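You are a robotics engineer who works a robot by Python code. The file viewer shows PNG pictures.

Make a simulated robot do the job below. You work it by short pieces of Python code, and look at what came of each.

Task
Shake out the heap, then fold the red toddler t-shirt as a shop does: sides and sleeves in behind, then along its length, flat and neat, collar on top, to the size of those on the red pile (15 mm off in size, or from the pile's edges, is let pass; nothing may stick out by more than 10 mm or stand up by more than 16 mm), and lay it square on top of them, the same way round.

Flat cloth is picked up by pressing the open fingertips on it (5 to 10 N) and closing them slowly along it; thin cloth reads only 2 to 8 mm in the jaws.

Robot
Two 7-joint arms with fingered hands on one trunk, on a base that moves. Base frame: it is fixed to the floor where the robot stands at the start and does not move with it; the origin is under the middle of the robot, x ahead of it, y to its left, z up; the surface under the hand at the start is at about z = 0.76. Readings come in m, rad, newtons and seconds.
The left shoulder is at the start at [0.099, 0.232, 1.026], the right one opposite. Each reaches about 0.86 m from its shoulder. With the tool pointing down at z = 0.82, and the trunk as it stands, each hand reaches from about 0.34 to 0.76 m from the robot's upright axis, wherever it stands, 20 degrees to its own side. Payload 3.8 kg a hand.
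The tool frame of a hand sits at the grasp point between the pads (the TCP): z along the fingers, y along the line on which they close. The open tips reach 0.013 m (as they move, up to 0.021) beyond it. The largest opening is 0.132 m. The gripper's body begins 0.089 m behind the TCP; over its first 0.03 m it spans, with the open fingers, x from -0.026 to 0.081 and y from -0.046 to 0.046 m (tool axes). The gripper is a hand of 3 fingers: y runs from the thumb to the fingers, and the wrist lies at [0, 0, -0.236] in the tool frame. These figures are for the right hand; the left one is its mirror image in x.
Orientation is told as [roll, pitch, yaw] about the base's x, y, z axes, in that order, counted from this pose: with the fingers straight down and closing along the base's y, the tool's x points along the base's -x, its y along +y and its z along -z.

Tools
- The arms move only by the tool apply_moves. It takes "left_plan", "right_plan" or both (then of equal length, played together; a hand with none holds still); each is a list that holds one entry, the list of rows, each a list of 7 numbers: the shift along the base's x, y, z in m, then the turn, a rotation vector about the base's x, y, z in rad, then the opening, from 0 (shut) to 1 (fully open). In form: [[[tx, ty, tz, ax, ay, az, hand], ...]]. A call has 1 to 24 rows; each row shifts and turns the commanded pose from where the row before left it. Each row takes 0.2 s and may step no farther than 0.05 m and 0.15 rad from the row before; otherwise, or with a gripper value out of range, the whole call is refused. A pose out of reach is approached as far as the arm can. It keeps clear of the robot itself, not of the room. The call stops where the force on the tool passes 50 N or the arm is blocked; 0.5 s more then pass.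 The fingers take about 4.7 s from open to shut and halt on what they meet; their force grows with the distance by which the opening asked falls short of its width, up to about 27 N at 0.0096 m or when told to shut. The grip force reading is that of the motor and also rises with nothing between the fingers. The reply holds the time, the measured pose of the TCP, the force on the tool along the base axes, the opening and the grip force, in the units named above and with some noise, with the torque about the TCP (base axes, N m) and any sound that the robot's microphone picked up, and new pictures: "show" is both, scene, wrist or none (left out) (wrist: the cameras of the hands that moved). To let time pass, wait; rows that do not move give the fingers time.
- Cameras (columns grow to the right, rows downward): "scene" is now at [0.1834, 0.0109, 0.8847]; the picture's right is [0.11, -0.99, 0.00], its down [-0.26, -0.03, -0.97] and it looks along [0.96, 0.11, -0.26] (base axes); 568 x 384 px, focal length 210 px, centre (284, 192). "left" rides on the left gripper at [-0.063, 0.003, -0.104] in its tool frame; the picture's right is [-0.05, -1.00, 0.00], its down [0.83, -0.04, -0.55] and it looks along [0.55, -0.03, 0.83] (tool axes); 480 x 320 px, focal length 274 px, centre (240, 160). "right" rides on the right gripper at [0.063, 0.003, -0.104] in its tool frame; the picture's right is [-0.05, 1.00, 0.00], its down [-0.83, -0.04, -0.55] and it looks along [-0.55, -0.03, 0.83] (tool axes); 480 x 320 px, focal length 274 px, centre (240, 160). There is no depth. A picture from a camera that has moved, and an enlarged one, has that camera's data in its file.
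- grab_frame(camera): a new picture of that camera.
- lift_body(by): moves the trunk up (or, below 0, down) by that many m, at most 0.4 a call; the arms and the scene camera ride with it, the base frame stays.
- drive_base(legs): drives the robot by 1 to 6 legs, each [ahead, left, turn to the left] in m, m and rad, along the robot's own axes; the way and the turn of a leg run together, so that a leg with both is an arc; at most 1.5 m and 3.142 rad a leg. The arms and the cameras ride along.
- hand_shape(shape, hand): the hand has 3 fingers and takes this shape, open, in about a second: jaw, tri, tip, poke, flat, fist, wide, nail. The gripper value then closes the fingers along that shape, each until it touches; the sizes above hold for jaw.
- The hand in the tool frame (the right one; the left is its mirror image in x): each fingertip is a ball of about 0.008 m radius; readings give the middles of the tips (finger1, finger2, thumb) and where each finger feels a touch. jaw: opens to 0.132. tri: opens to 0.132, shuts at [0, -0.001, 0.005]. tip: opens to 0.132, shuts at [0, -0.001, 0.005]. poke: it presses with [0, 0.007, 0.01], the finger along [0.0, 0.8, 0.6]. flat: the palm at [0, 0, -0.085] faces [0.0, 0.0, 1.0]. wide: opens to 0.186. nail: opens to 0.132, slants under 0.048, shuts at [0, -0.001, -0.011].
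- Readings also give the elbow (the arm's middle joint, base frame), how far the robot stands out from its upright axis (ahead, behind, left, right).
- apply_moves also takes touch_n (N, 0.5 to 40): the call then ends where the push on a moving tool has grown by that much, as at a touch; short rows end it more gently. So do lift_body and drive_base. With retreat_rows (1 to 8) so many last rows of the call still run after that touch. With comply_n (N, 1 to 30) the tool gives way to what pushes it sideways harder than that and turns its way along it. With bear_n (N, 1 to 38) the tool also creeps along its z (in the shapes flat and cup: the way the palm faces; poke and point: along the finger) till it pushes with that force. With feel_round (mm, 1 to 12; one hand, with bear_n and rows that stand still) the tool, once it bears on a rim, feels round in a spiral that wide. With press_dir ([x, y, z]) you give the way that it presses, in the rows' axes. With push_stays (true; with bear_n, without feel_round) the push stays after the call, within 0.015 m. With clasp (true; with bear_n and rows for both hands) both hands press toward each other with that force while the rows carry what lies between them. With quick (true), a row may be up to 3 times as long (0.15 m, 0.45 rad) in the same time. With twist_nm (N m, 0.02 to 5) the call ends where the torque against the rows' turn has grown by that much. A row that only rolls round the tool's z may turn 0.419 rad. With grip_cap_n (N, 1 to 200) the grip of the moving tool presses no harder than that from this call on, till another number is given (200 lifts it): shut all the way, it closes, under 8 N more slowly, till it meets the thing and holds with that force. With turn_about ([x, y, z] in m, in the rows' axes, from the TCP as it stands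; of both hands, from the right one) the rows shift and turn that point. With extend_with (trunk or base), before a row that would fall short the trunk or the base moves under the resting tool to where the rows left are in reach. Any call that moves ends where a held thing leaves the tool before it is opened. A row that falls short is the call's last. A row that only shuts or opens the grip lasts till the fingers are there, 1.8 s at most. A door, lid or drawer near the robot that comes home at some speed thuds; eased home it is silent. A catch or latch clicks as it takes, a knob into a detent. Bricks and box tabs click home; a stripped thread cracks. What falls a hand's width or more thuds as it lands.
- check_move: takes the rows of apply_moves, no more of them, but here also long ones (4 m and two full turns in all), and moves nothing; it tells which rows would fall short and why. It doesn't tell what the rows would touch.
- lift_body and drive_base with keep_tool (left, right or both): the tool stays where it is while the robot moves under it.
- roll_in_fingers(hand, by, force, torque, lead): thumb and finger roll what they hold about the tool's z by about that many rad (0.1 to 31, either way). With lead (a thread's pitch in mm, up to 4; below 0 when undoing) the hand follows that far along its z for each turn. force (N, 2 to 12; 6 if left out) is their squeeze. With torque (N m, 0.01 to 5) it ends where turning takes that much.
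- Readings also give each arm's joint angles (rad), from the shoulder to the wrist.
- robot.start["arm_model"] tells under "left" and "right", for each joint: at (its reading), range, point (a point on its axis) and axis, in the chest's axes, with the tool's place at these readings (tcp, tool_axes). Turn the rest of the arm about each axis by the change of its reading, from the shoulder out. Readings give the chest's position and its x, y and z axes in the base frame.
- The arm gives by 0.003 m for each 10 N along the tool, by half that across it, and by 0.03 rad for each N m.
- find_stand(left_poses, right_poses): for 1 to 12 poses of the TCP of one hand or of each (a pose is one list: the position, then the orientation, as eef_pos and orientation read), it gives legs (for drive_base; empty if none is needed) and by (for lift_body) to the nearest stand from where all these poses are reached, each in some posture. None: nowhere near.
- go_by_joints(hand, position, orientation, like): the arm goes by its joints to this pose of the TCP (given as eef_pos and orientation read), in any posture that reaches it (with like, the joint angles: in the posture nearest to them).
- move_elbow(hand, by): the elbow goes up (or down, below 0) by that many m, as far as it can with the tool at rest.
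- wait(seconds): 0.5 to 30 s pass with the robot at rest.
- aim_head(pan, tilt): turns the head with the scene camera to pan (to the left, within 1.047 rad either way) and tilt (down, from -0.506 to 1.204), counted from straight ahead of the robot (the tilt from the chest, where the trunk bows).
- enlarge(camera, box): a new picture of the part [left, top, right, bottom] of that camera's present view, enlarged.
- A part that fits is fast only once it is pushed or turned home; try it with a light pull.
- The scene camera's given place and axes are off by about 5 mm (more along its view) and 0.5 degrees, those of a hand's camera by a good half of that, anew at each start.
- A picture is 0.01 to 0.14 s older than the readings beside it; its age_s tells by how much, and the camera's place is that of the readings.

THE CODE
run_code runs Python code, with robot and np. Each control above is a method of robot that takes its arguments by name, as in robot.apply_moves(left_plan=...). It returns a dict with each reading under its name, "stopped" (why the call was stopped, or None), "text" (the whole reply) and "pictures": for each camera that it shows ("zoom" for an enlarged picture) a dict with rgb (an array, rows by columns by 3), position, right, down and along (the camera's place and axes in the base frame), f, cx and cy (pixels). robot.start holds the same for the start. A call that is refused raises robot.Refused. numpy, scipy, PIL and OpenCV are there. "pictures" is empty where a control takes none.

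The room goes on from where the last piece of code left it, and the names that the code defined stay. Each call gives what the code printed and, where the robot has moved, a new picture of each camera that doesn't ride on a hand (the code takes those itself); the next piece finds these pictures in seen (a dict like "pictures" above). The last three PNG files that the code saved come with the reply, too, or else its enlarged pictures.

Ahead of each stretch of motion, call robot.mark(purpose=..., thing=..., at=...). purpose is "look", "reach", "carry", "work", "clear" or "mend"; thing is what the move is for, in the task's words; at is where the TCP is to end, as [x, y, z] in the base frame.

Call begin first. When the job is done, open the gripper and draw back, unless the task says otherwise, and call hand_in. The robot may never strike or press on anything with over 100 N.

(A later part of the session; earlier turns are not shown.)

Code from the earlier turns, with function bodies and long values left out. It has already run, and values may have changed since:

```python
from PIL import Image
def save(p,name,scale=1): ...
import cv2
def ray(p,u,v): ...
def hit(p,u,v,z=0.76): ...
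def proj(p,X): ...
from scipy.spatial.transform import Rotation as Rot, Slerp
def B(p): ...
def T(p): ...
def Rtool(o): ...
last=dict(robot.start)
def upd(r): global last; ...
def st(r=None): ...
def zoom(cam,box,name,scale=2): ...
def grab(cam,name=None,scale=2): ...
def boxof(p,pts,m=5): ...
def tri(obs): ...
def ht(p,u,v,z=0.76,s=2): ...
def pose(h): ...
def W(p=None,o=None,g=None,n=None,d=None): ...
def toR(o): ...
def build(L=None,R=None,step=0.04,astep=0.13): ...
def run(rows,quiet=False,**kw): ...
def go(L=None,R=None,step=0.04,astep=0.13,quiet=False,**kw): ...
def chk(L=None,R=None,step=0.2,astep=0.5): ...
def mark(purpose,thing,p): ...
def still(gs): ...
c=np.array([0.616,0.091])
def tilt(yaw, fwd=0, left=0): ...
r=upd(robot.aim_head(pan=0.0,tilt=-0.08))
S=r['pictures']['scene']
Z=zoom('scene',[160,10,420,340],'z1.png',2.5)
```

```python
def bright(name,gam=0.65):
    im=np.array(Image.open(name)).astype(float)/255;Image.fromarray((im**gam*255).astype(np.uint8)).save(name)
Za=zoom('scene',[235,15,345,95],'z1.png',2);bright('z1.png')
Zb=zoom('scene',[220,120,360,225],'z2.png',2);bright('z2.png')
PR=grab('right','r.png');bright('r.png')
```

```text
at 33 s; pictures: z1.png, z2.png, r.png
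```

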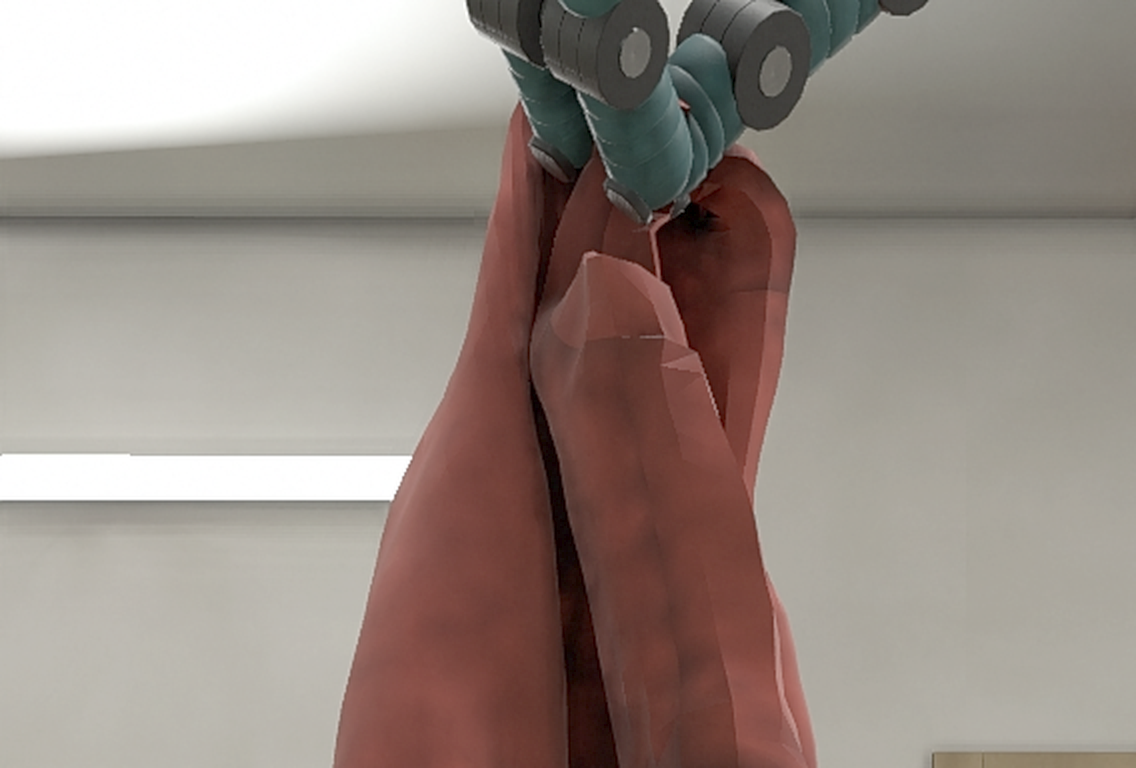

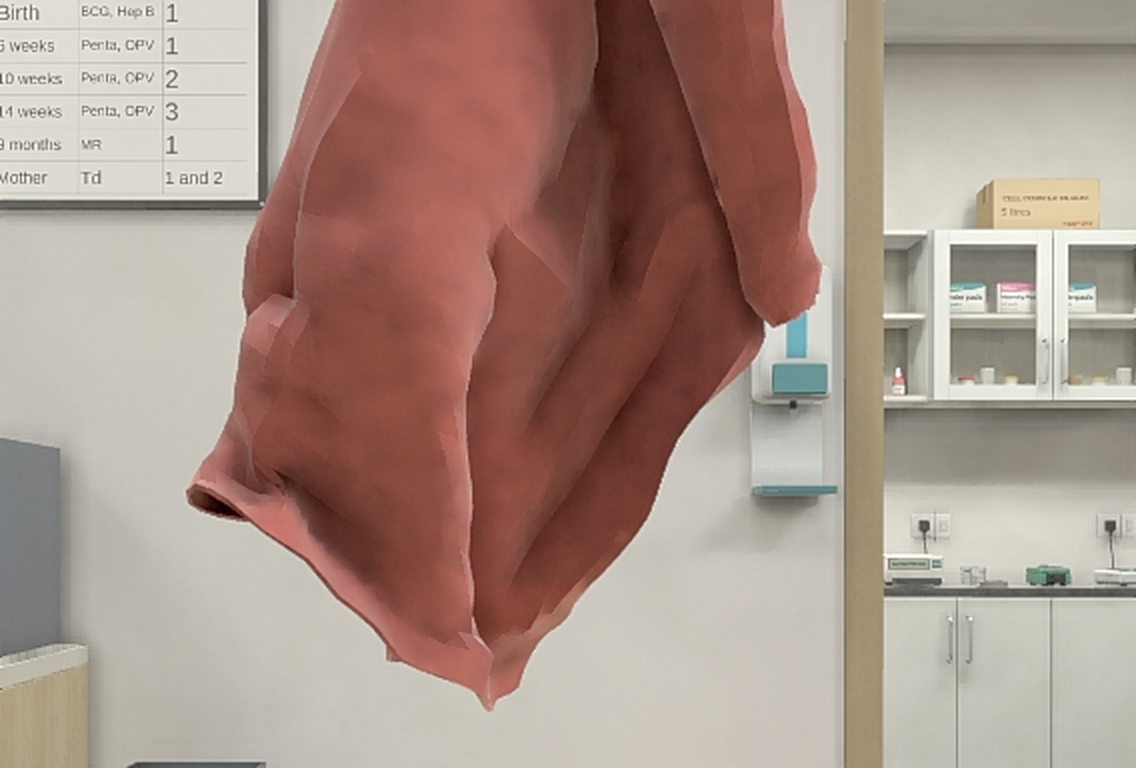

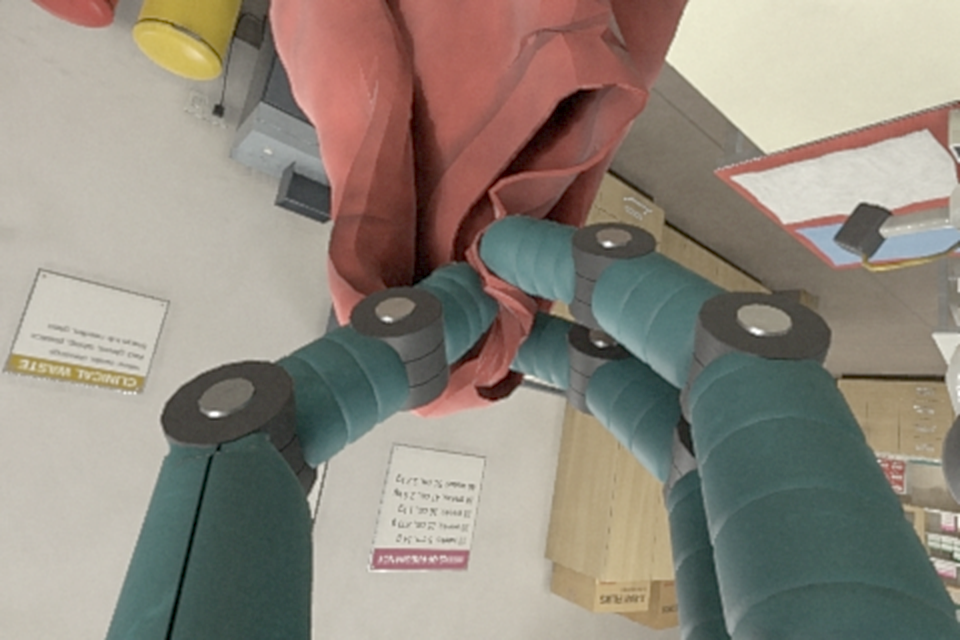

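```python
def mosaic(cam,box,k=5,name=None,gam=0.7):
    base=grab(cam);H,Wd=base['rgb'].shape[:2]
    x0,y0,x1,y1=[int(round(b)) for b in box];x0=max(x0,0);y0=max(y0,0);x1=min(x1,Wd);y1=min(y1,H)
    out=np.zeros(((y1-y0)*k,(x1-x0)*k,3),np.uint8)
    vp=dict(base);vp['f']=base['f']*k;vp['cx']=(base['cx']-x0)*k;vp['cy']=(base['cy']-y0)*k
    tw,th=Wd//k,H//k
    for yy in range(y0,y1,th-2):
        for xx in range(x0,x1,tw-2):
            xa=min(xx,Wd-tw);ya=min(yy,H-th)
            z=robot.enlarge(camera=cam,box=[xa,ya,xa+tw,ya+th])['pictures']['zoom']
            s=vp['f']/z['f'];M=np.array([[s,0,vp['cx']-s*z['cx']+0.5*s-0.5],[0,s,vp['cy']-s*z['cy']+0.5*s-0.5]])
            w=cv2.warpAffine(z['rgb'].astype(np.uint8),M,out.shape[1::-1],flags=cv2.INTER_LINEAR,borderMode=cv2.BORDER_REPLICATE)
            m=cv2.warpAffine(np.ones(z['rgb'].shape[:2],np.uint8),M,out.shape[1::-1],flags=cv2.INTER_NEAREST)>0
            out[m]=w[m]
    vp['rgb']=out
    if name: Image.fromarray(((out/255.)**gam*255).astype(np.uint8)).save(name)
    return vp
M1=mosaic('scene',[225,10,335,225],6,'m1.png',0.6)
```

```text
at 33 s; pictures: m1.png
```

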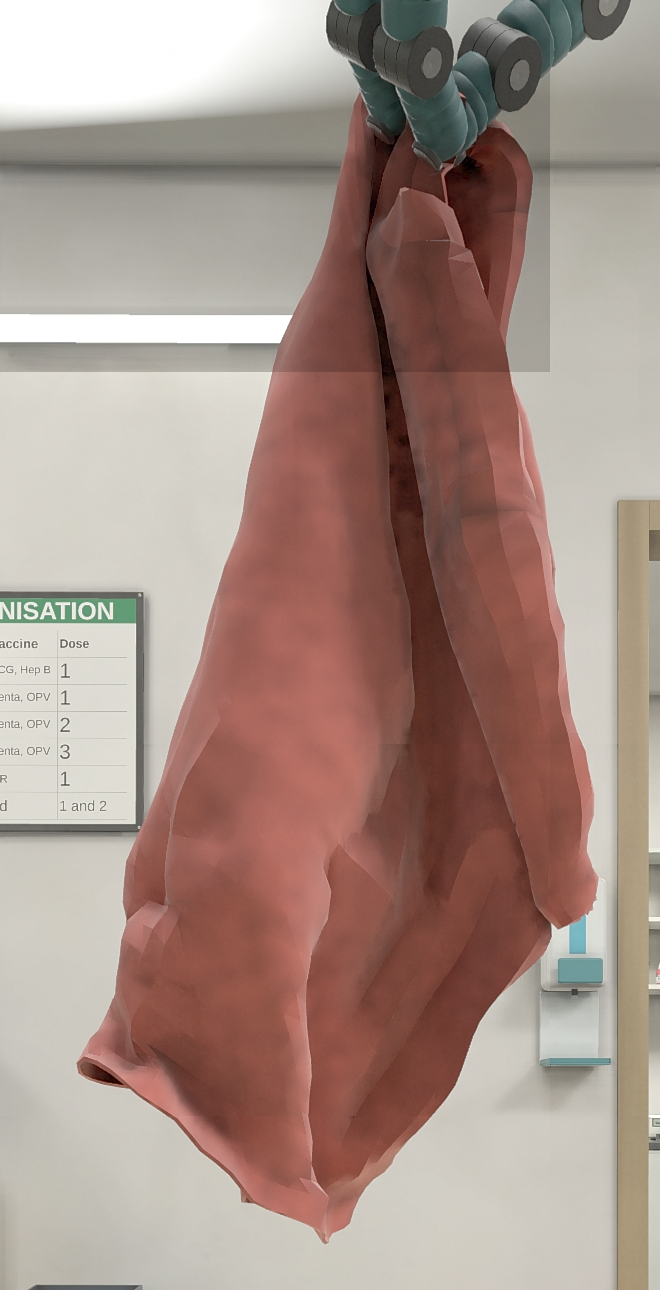

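```python
mark('work','red toddler t-shirt: shake it out',[0.60,0.07,1.30])
rows=[]
for d in ([0,0,-0.10],[0,0,0.10],[0,0,-0.10],[0,0,0.10],[0,0,-0.10],[0,0,0.085]):
    rows+= [list(map(float,B(d)))+[0.,0,0,0]]
    if d[2]<0 : rows+=still([0])
r=run({'right':rows},quick=True)
r=upd(robot.wait(seconds=1.0))
M2=mosaic('scene',[215,10,355,260],5,'m1.png',0.6)
PR=grab('right','r.png');bright('r.png')
```

```text
>> right joints allow a turn about the tool's z of: [4.189, -1.745]
left T [0.5381 0.312  1.0838] rpyT [-0.007 -0.009 -0.007] F [-0.1  0.5  0.2] w 0.1319 gf 0.2 q [ 1.89  1.18 -0.87  1.65 -1.36  2.   -0.6 ]
right T [0.6006 0.0694 1.3013] rpyT [-0.272 -0.759  0.907] F [ 0.2  0.2 -0.5] w 0.0059 gf 27.1 q [ 2.4   0.95 -1.02  1.49  1.58 -1.49 -1.18]
stopped None t 35.5
at 37 s; pictures: scene, m1.png, r.png
```

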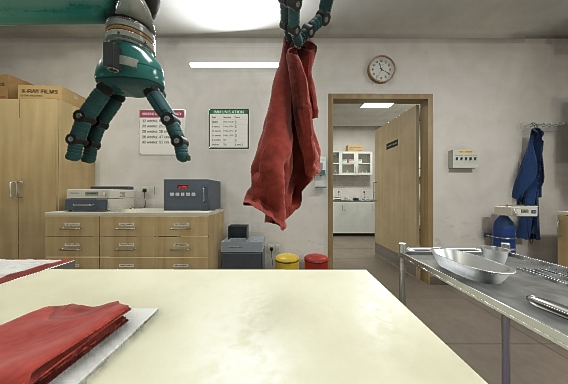

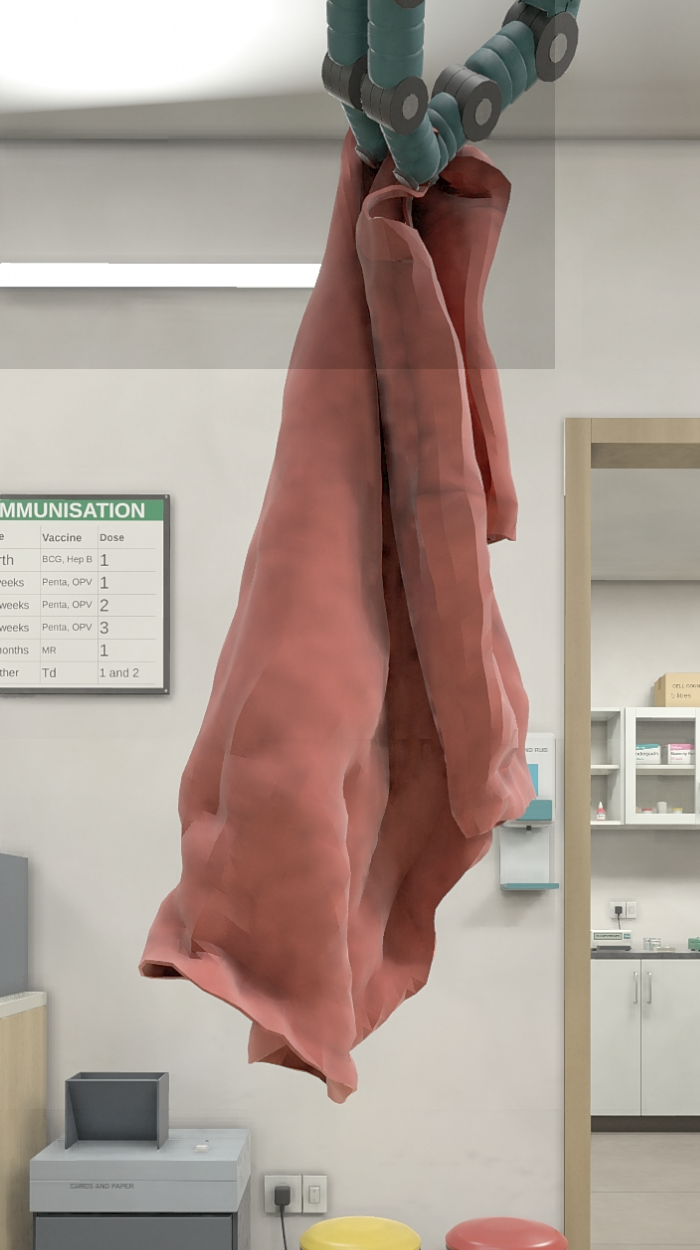

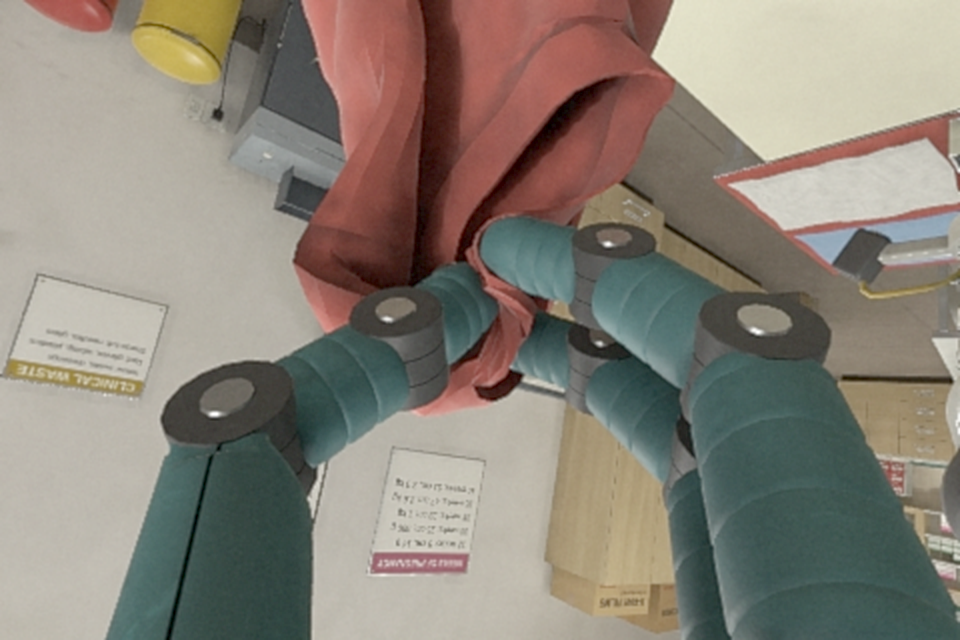

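```python
oL=tilt(1.57,0,-1.0)
chk(L=[W([0.64,0.29,1.10],oL)],step=0.1,astep=0.3)
chk(L=[W([0.64,0.29,1.10],Rot.from_euler('z',0.4).as_matrix()@oL)],step=0.1,astep=0.3)
```

```text
every row is in reach
left fingertips at the last pose, as now bent (base frame): [[0.611, 0.18, 1.087], [0.608, 0.168, 1.107], [0.756, 0.146, 1.098]]
every row is in reach
left fingertips at the last pose, as now bent (base frame): [[0.61, 0.151, 1.087], [0.613, 0.138, 1.107], [0.757, 0.176, 1.098]]
at 37 s; pictures: scene
```

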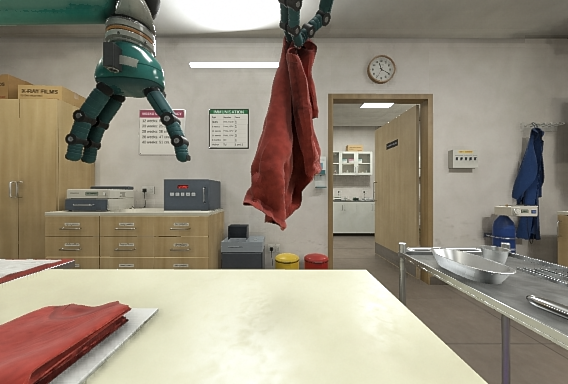

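```python
mark('reach','red toddler t-shirt: a second hold for the left hand',[0.62,0.29,1.10])
r=go(L=[W([0.62,0.29,1.10],oL,1.0)])
PL=grab('left','l.png');bright('l.png');print(T(PL['position']),T(PL['along']),T(PL['down']))
```

```text
>> left joints allow a turn about the tool's z of: [3.665, -2.967]
left T [0.6188 0.2903 1.1   ] rpyT [-0.002  1.004  1.569] F [-0.3 -0.2 -0.1] w 0.1319 gf 0.0 q [ 1.77  1.32 -1.08  1.23 -0.56  1.4   0.35]
right T [0.6003 0.0692 1.3013] rpyT [-0.276 -0.761  0.909] F [ 0.1  0.  -0.4] w 0.0059 gf 27.4 q [ 2.42  0.96 -1.04  1.5   1.59 -1.48 -1.18]
stopped None t 40.1
[0.6148 0.4116 1.1046] [ 0.0281 -0.9994  0.0204] [0.0421 0.0216 0.9989]
at 40 s; pictures: scene, l.png
```

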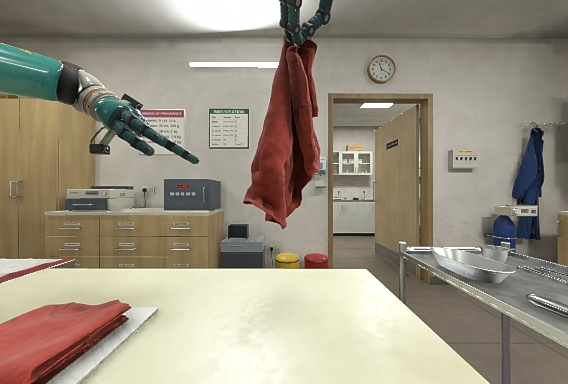

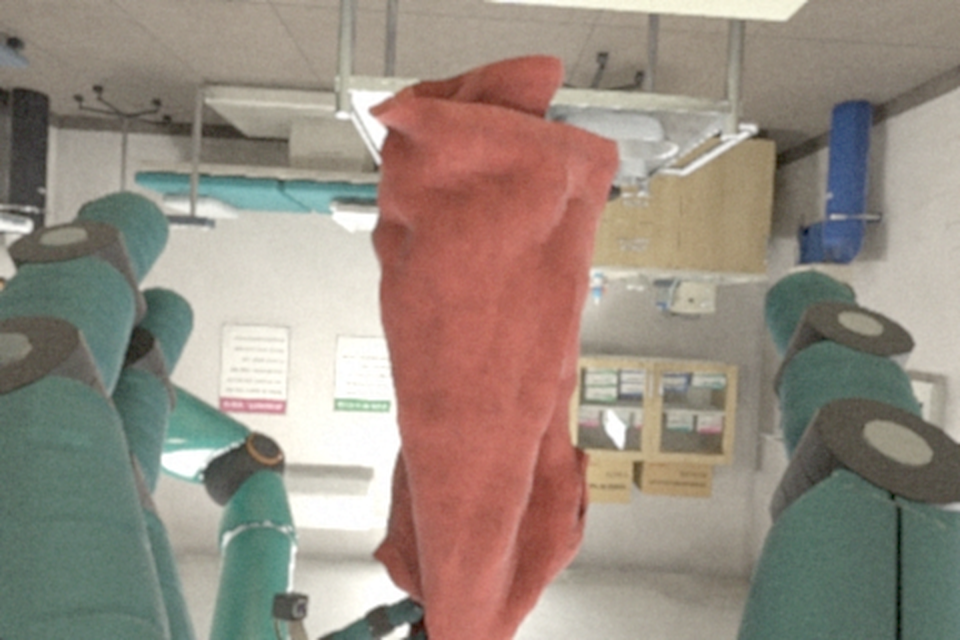

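```python
ML=mosaic('left',[170,10,330,320],4,'m1.png',0.8)
Image.open('m1.png').rotate(180).save('m1.png')
M2=mosaic('scene',[230,140,340,235],6,'m2.png',0.6)
```

```text
at 40 s; pictures: m1.png, m2.png
```

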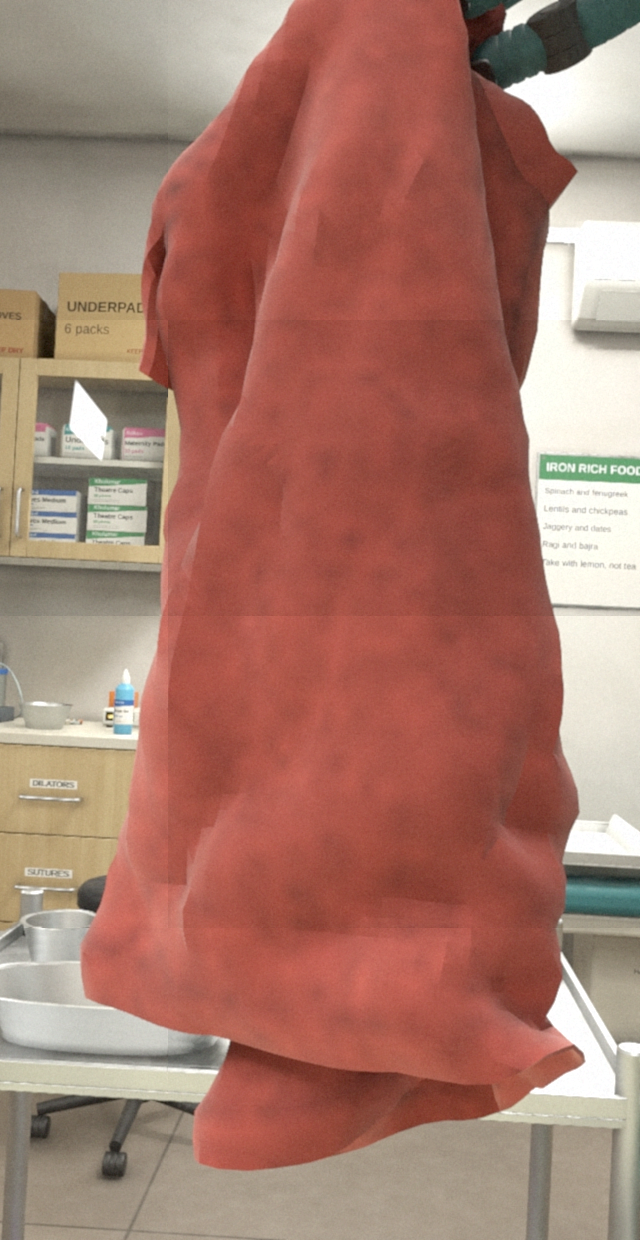

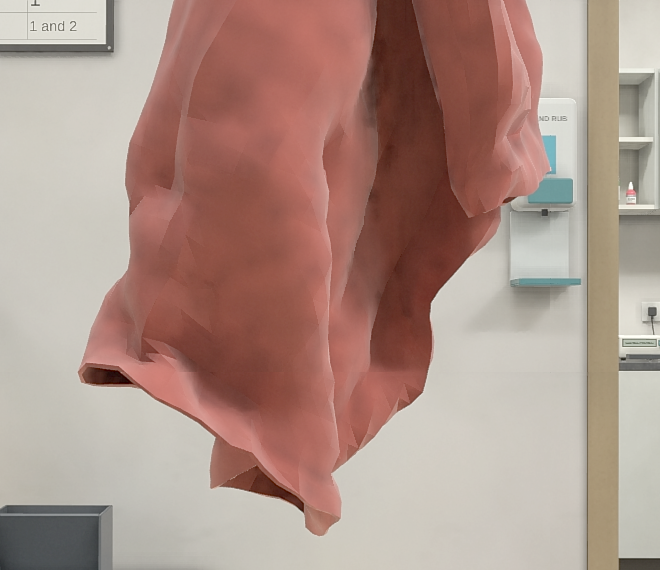

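```python
oR=tilt(-0.7,0.35,0.2)
chk(R=[W([0.60,0.06,1.22],oR)],step=0.1,astep=0.3)
mark('work','red toddler t-shirt: turn one shoulder toward the left hand',[0.60,0.06,1.22])
r=go(R=[W([0.60,0.06,1.22],oR)],astep=0.11)
r=upd(robot.wait(seconds=0.8))
M2=mosaic('scene',[215,40,375,280],5,'m2.png',0.6)
ML=mosaic('left',[150,0,340,280],4,'m1.png',0.8)
Image.open('m1.png').rotate(180).save('m1.png')
PR=grab('right','r.png');bright('r.png')
```

```text
every row is in reach
right fingertips at the last pose, as now bent (base frame): [[0.599, -0.041, 1.218], [0.614, -0.06, 1.221], [0.597, -0.059, 1.217]]
  >> right joints allow a turn about the tool's z of: [2.793, -3.142]
left T [0.619  0.2905 1.0997] rpyT [-0.003  1.002  1.563] F [-0.2  0.2 -0.1] w 0.1319 gf 0.1 q [ 1.77  1.32 -1.08  1.22 -0.56  1.41  0.35]
right T [0.6006 0.0608 1.2195] rpyT [ 0.381 -0.138 -0.728] F [ 0.1  0.  -0.4] w 0.0057 gf 27.6 q [ 2.4   0.82 -1.15  1.28  1.76 -1.69  0.2 ]
stopped None t 43.4
at 45 s; pictures: scene, m2.png, m1.png, r.png
```

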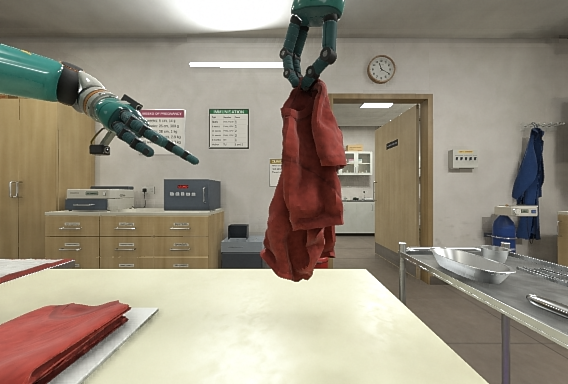

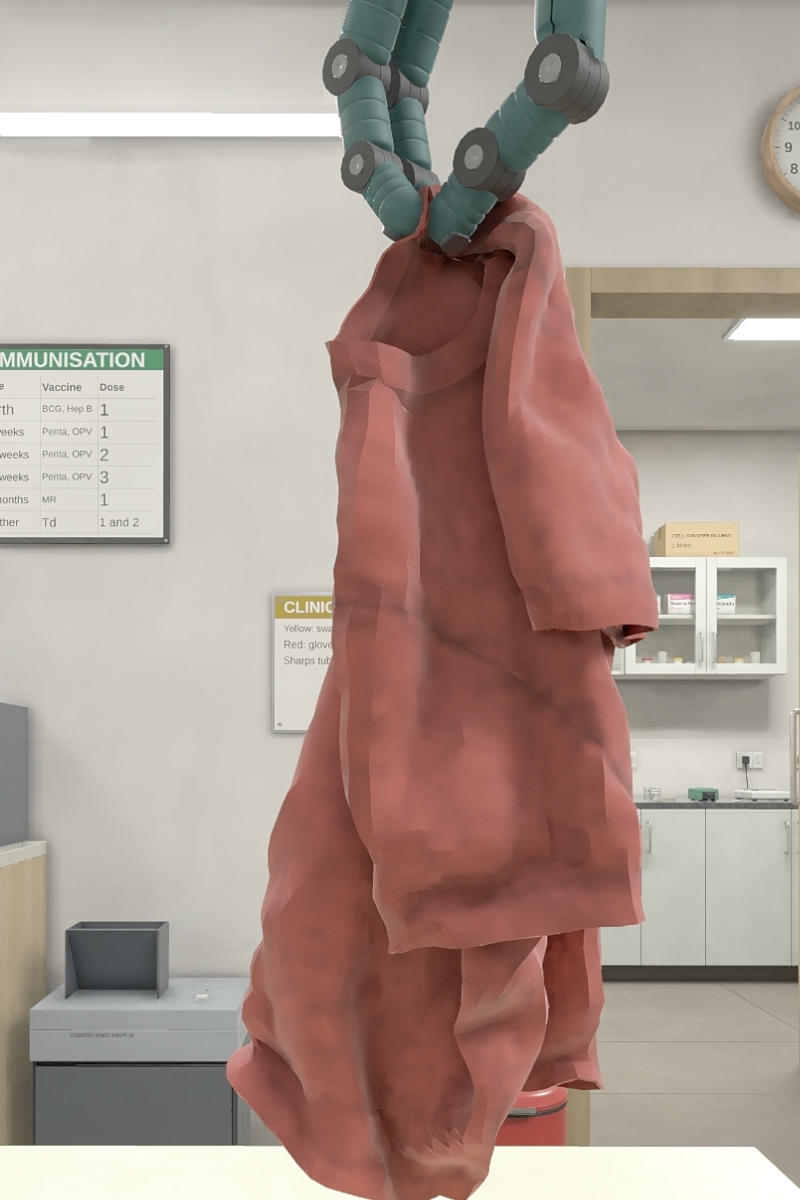

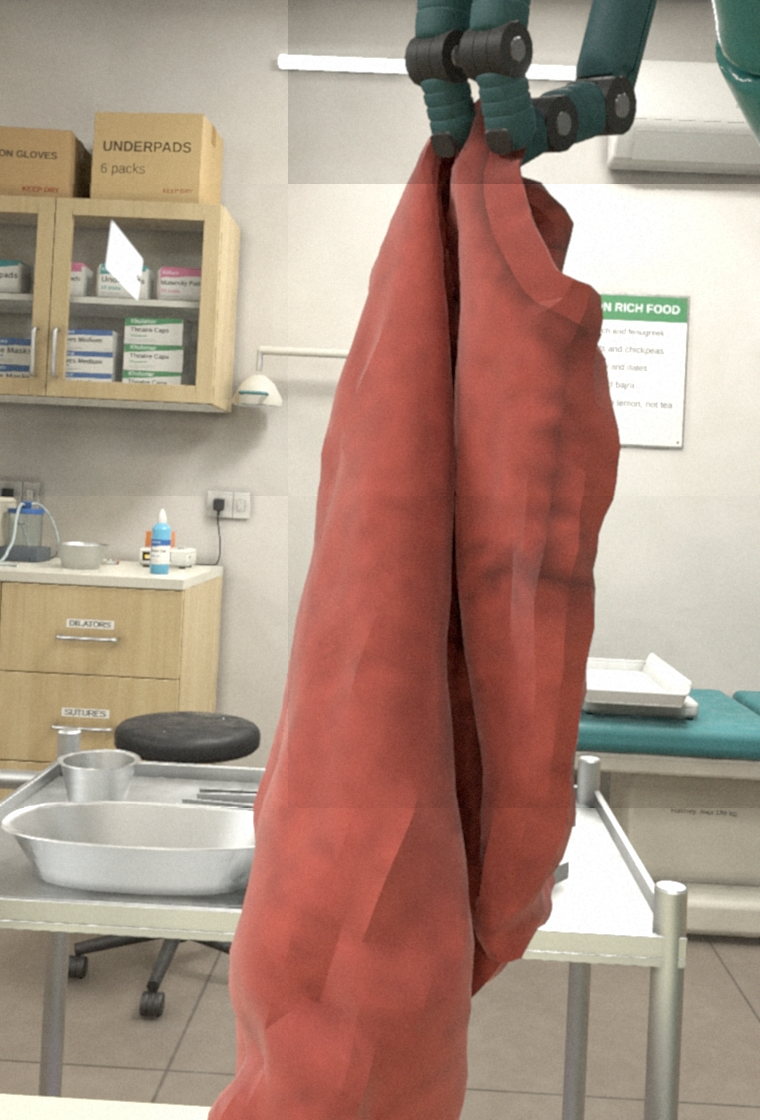

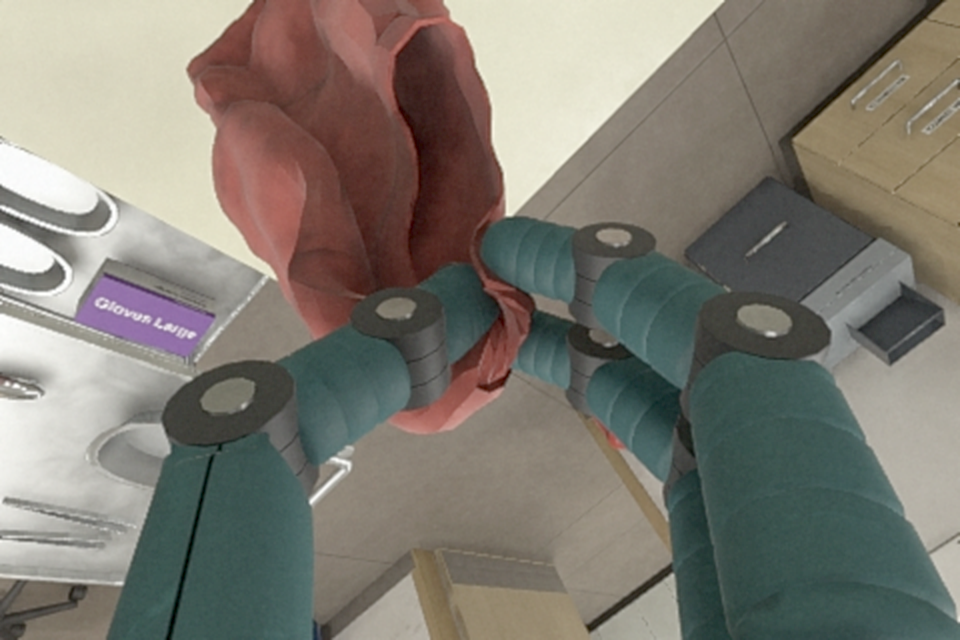

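```python
def LR(x,y,M=None):
    M=M or ML;H,Wd=M['rgb'].shape[:2];return (M,Wd-x,H-y)
print('seam left',tri([(M2,337,604),LR(520,582)]))
print('seam near',tri([(M2,400,612),LR(593,587)]))
print('neck pt',tri([(M2,330,343),LR(560,275)]))
print('cuff top',tri([(M2,390,952),LR(510,962)]))
p,Rm=pose('right');tips=[p+Rm@np.array(t) for t in last['right_fingertips']]
print('tips',tips, proj(M2,B(tips)), np.array(ML['rgb'].shape[1::-1])-proj(ML,B(tips)))
Z=zoom('scene',[265,70,345,130],'z1.png',2);bright('z1.png',0.55)
# back fold behind the shoulder
print('backfold',tri([(M2,270,850),LR(380,900)]))
```

```text
seam left (array([0.5879, 0.0887, 1.0777]), array([0.0047, 0.0047]))
seam near (array([0.5637, 0.0686, 1.0737]), array([0.0068, 0.0068]))
neck pt (array([0.5821, 0.0928, 1.1659]), array([0.0067, 0.0067]))
cuff top (array([0.5833, 0.0697, 0.9598]), array([0.004, 0.004]))
tips [array([0.5958, 0.0733, 1.2174]), array([0.6141, 0.057 , 1.2211]), array([0.5973, 0.0564, 1.2159])] [[382.4572 189.7686]
 [425.2933 207.3004]
 [430.8629 196.7218]] [[505.3507 141.4866]
 [445.8292 144.9953]
 [496.7276 163.0928]]
backfold (array([0.6233, 0.1124, 0.9913]), array([0.0048, 0.0048]))
at 45 s; pictures: z1.png
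```

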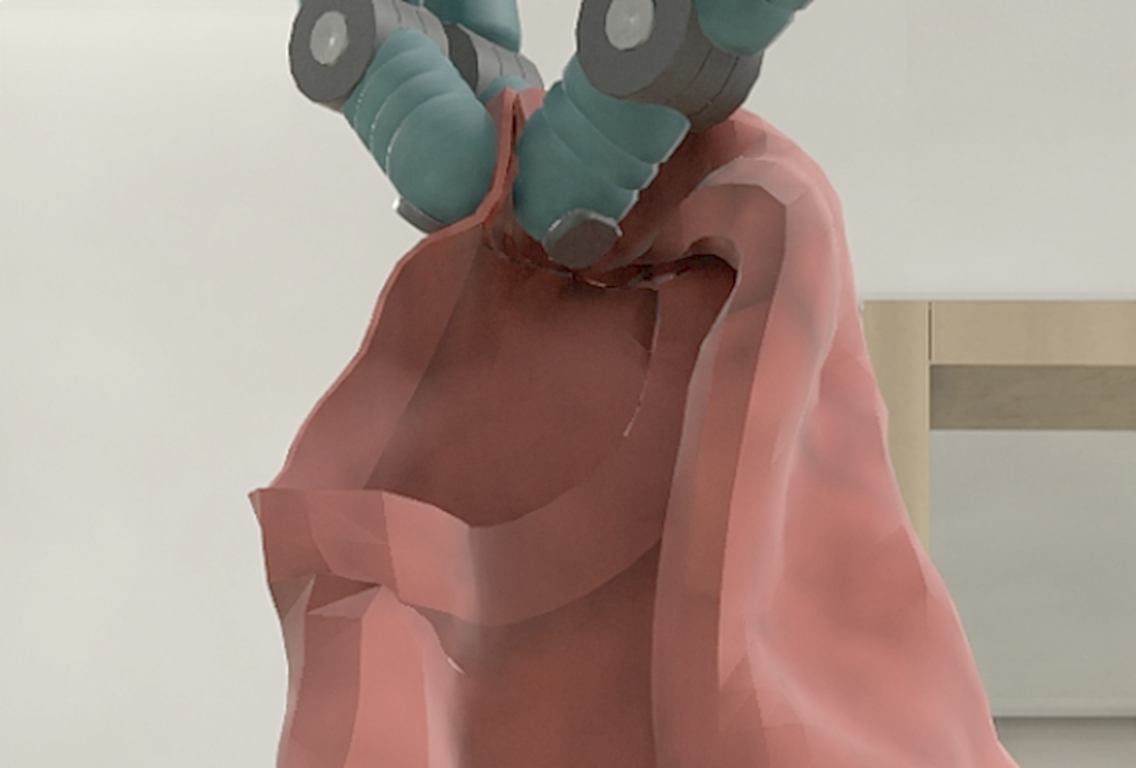

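```python
def ZX(z,x):
    z=np.array(z,float);z/=np.linalg.norm(z);x=np.array(x,float);x=x-z*(x@z);x/=np.linalg.norm(x)
    return np.stack([x,np.cross(z,x),z],1)
oL=ZX([np.sin(0.6),-np.cos(0.6),-0.15],[0,0,1])
ridge=np.array([0.578,0.090,1.097])
pre=ridge-0.05*oL[:,2]
chk(L=[W(pre,oL),W(ridge+0.015*oL[:,2])],step=0.1,astep=0.3)
mark('reach','red toddler t-shirt: its left-hand shoulder',ridge+0.015*oL[:,2])
r=go(L=[W(pre,oL,0.36)],step=0.03,astep=0.1)
PL=grab('left');Image.fromarray(((PL['rgb']/255.)**0.8*255).astype(np.uint8)).resize((960,640),Image.LANCZOS).rotate(180).save('l.png')
M2=mosaic('scene',[215,70,375,240],5,'m2.png',0.6)
p,Rm=pose('left');print([np.array([960,640])-2*proj(PL,B(p+Rm[:,2]*d)) for d in (0,0.03,0.05,0.07)])
```

```text
every row is in reach
left fingertips at the last pose, as now bent (base frame): [[0.524, -0.067, 1.082], [0.526, -0.07, 1.106], [0.661, -0.008, 1.094]]
  >> left joints allow a turn about the tool's z of: [4.363, -5.236]
left T [0.5504 0.1305 1.1048] rpyT [0.005 1.421 2.18 ] F [-0.4  0.1 -0.1] w 0.0483 gf 0.0 q [ 2.37  1.48 -2.03  2.31 -0.69 -0.33  0.94]
right T [0.6009 0.0607 1.2196] rpyT [ 0.38  -0.14  -0.724] F [ 0.2  0.  -0.4] w 0.0057 gf 27.0 q [ 2.4   0.82 -1.15  1.27  1.76 -1.69  0.19]
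stopped None t 46.9
[array([475.8496, 351.5748]), array([476.3309, 408.6955]), array([476.5698, 437.0417]), array([476.7643, 460.1289])]
at 47 s; pictures: scene, l.png, m2.png
```

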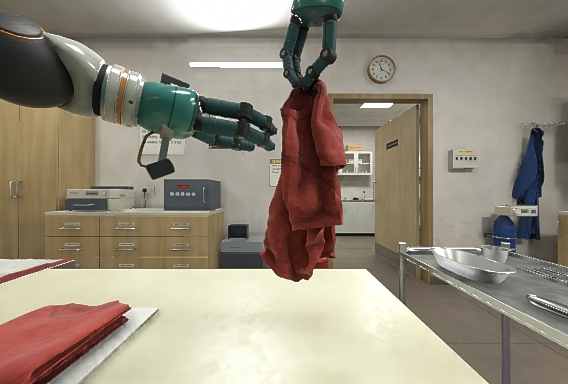

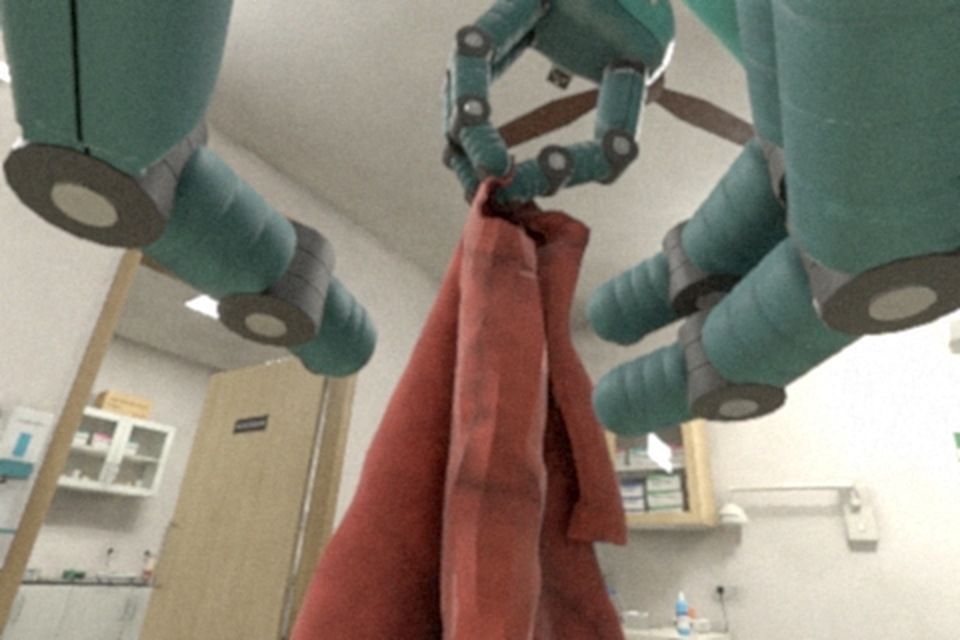

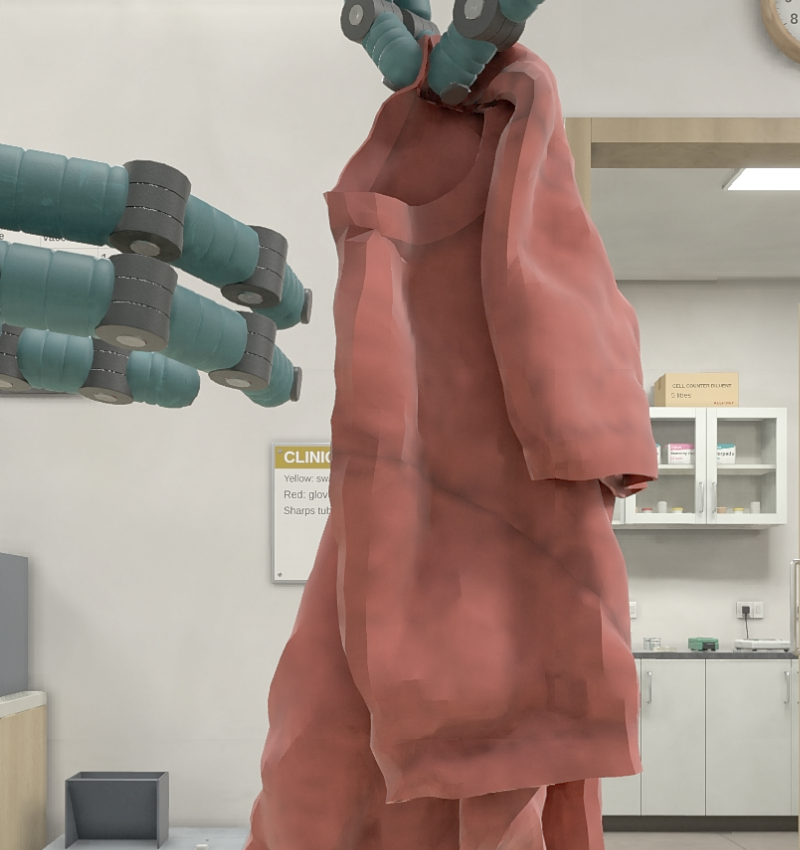

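```python
X,res=tri([(PL,480-478/2,320-485/2),LR(560,586)]);print(X,res,(X-p)@Rm)
X2,res=tri([(PL,480-478/2,320-485/2),(M2,345-16,454-22)]);print(X2,res,(X2-p)@Rm)
tgt=p+Rm@np.array([0.0,0.004,0.067])
print(tgt)
r=go(L=[W(tgt,None,0.33)],step=0.02)
PL=grab('left');Image.fromarray(((PL['rgb']/255.)**0.8*255).astype(np.uint8)).resize((960,640),Image.LANCZOS).rotate(180).save('l.png')
M2=mosaic('scene',[215,70,375,240],5,'m2.png',0.6)
```

```text
[0.5757 0.0919 1.0825] [0.0006 0.0006] [-0.0151  0.0011  0.049 ]
[0.576  0.0916 1.0808] [0.0024 0.0024] [-0.0168  0.001   0.0497]
[0.5847 0.0737 1.0948]
  >> left joints allow a turn about the tool's z of: [4.363, -5.236]
left T [0.5845 0.0734 1.094 ] rpyT [0.01  1.421 2.183] F [-0.2  0.1 -0.2] w 0.0449 gf 0.2 q [ 2.34  1.24 -1.99  2.17 -0.6  -0.42  0.91]
right T [0.6009 0.0605 1.2197] rpyT [ 0.38  -0.14  -0.724] F [ 0.4  0.2 -0.2] w 0.0057 gf 26.8 q [ 2.4   0.82 -1.15  1.27  1.76 -1.69  0.19]
stopped None t 48.4
at 49 s; pictures: scene, l.png, m2.png
```

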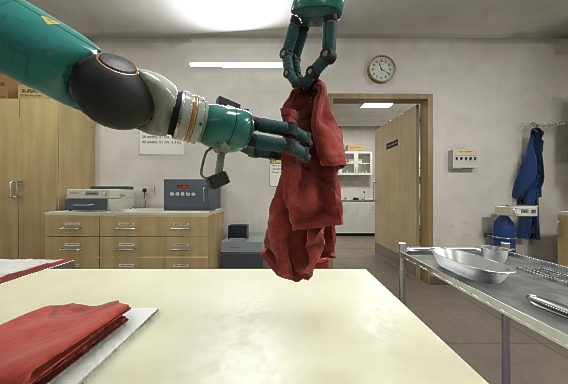

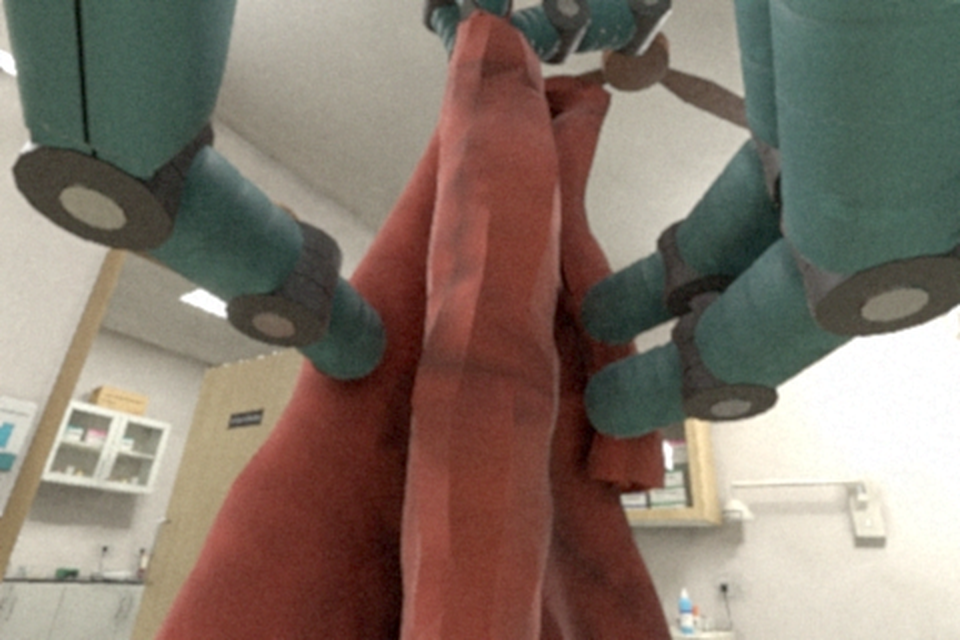

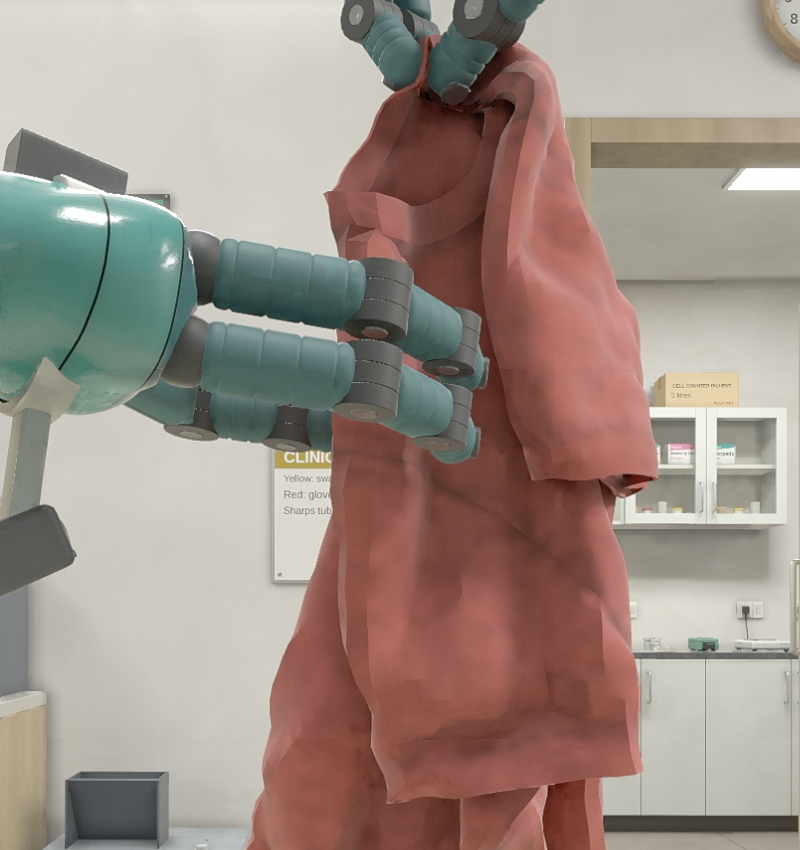

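```python
mark('work','red toddler t-shirt: grip its left-hand shoulder',tgt)
r=run({'left':still([0.0,0.0])});print(last['left_fingertips'])
def up(cam,name,rot=180):
    P_=grab(cam);Image.fromarray(((P_['rgb']/255.)**0.8*255).astype(np.uint8)).resize((960,640),Image.LANCZOS).rotate(rot).save(name);return P_
PL=up('left','l.png')
M2=mosaic('scene',[215,70,375,240],5,'m2.png',0.6)
```

```text
>> left joints allow a turn about the tool's z of: [4.363, -5.236]
left T [0.5843 0.0738 1.0941] rpyT [0.012 1.421 2.183] F [-0.3 -0.1  0.1] w 0.0 gf 27.3 q [ 2.34  1.24 -1.99  2.17 -0.6  -0.42  0.91]
right T [0.6009 0.0605 1.2196] rpyT [ 0.38  -0.14  -0.724] F [ 0.3  0.1 -0.7] w 0.0057 gf 26.9 q [ 2.4   0.82 -1.15  1.27  1.76 -1.69  0.19]
stopped None t 51.8
[[-0.0121, 0.0053, 0.0056], [0.0119, 0.0066, 0.0067], [-0.0007, -0.0058, 0.0052]]
at 53 s; pictures: scene, l.png, m2.png
```

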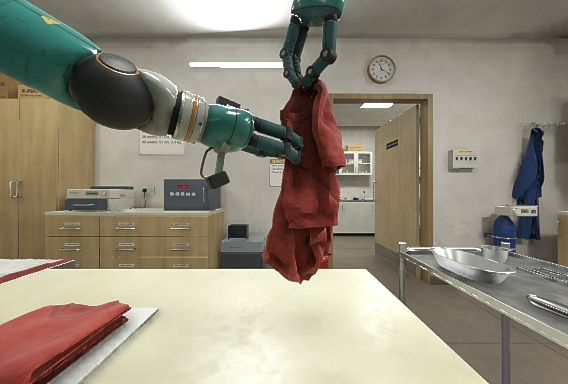

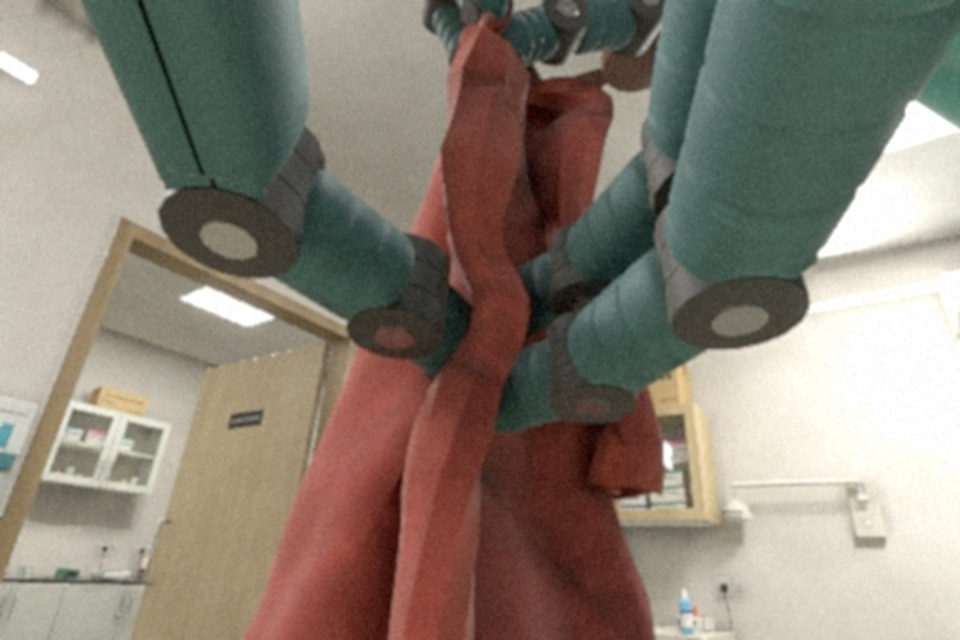

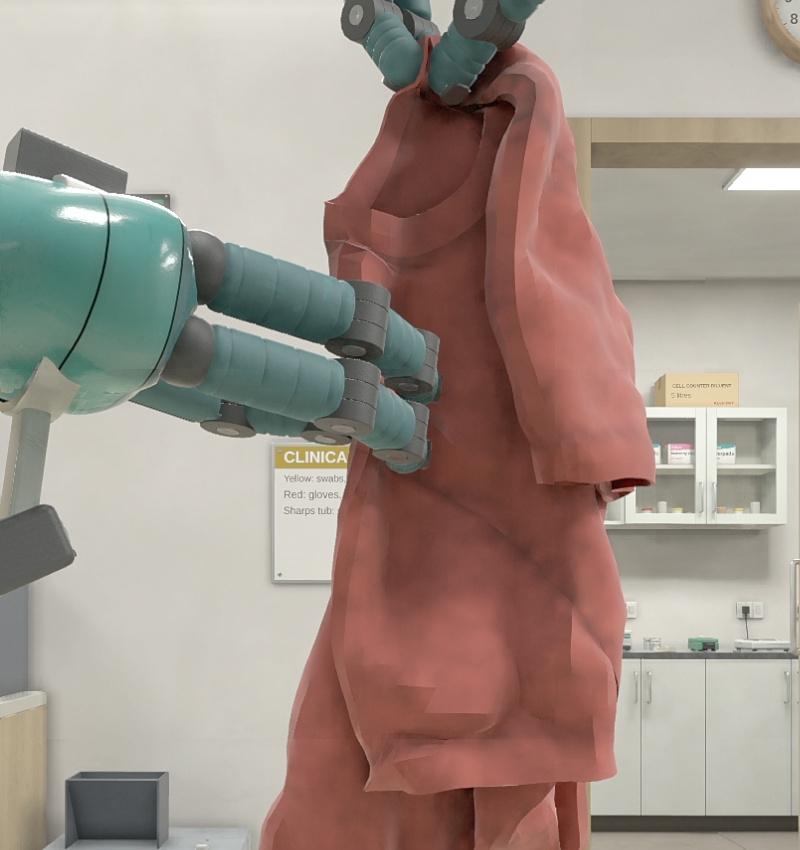

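```python
oL2=ZX([0.45,-0.40,-0.80],[0,-1,0])
oR2=ZX([np.sin(0.5)*0.9,np.cos(0.5)*0.9,-0.45],[0,0,-1])
mid=ZX([0.5,-0.68,-0.5],[0.1,-0.5,0.8])
chk(L=[W([0.595,0.14,1.15],mid),W([0.60,0.165,1.235],oL2)],step=0.1,astep=0.3)
chk(R=[W([0.58,0.0,1.23]),W([0.53,-0.03,1.05],oR2)],step=0.1,astep=0.3)
mark('carry','red toddler t-shirt: raise the held shoulder',[0.60,0.165,1.235])
r=go(L=[W([0.595,0.14,1.15],mid),W([0.60,0.165,1.235],oL2)],step=0.03,astep=0.1);print(last['left_fingertips'])
M2=mosaic('scene',[190,30,375,280],4,'m2.png',0.6)
```

```text
every row is in reach
left fingertips at the last pose, as now bent (base frame): [[0.623, 0.057, 1.224], [0.613, 0.036, 1.232], [0.628, 0.045, 1.234]]
every row is in reach
right fingertips at the last pose, as now bent (base frame): [[0.509, -0.127, 1.038], [0.516, -0.119, 1.06], [0.52, -0.132, 1.05]]
  >> left joints allow a turn about the tool's z of: [3.84, -2.269]
left T [0.6002 0.165  1.2361] rpyT [-0.555  0.356  1.357] F [ 0.1 -0.7 -0.7] w 0.0 gf 27.6 q [ 2.78  1.16 -1.83  1.55 -0.96  1.1   0.8 ]
right T [0.6006 0.061  1.2205] rpyT [ 0.382 -0.14  -0.724] F [0.1 1.  0.2] w 0.0057 gf 26.8 q [ 2.4   0.82 -1.15  1.27  1.76 -1.69  0.19]
stopped None t 55.8
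[[-0.0124, 0.0033, 0.0043], [0.0119, 0.0066, 0.0067], [-0.0007, -0.0058, 0.0052]]
at 60 s; pictures: scene, m2.png
```

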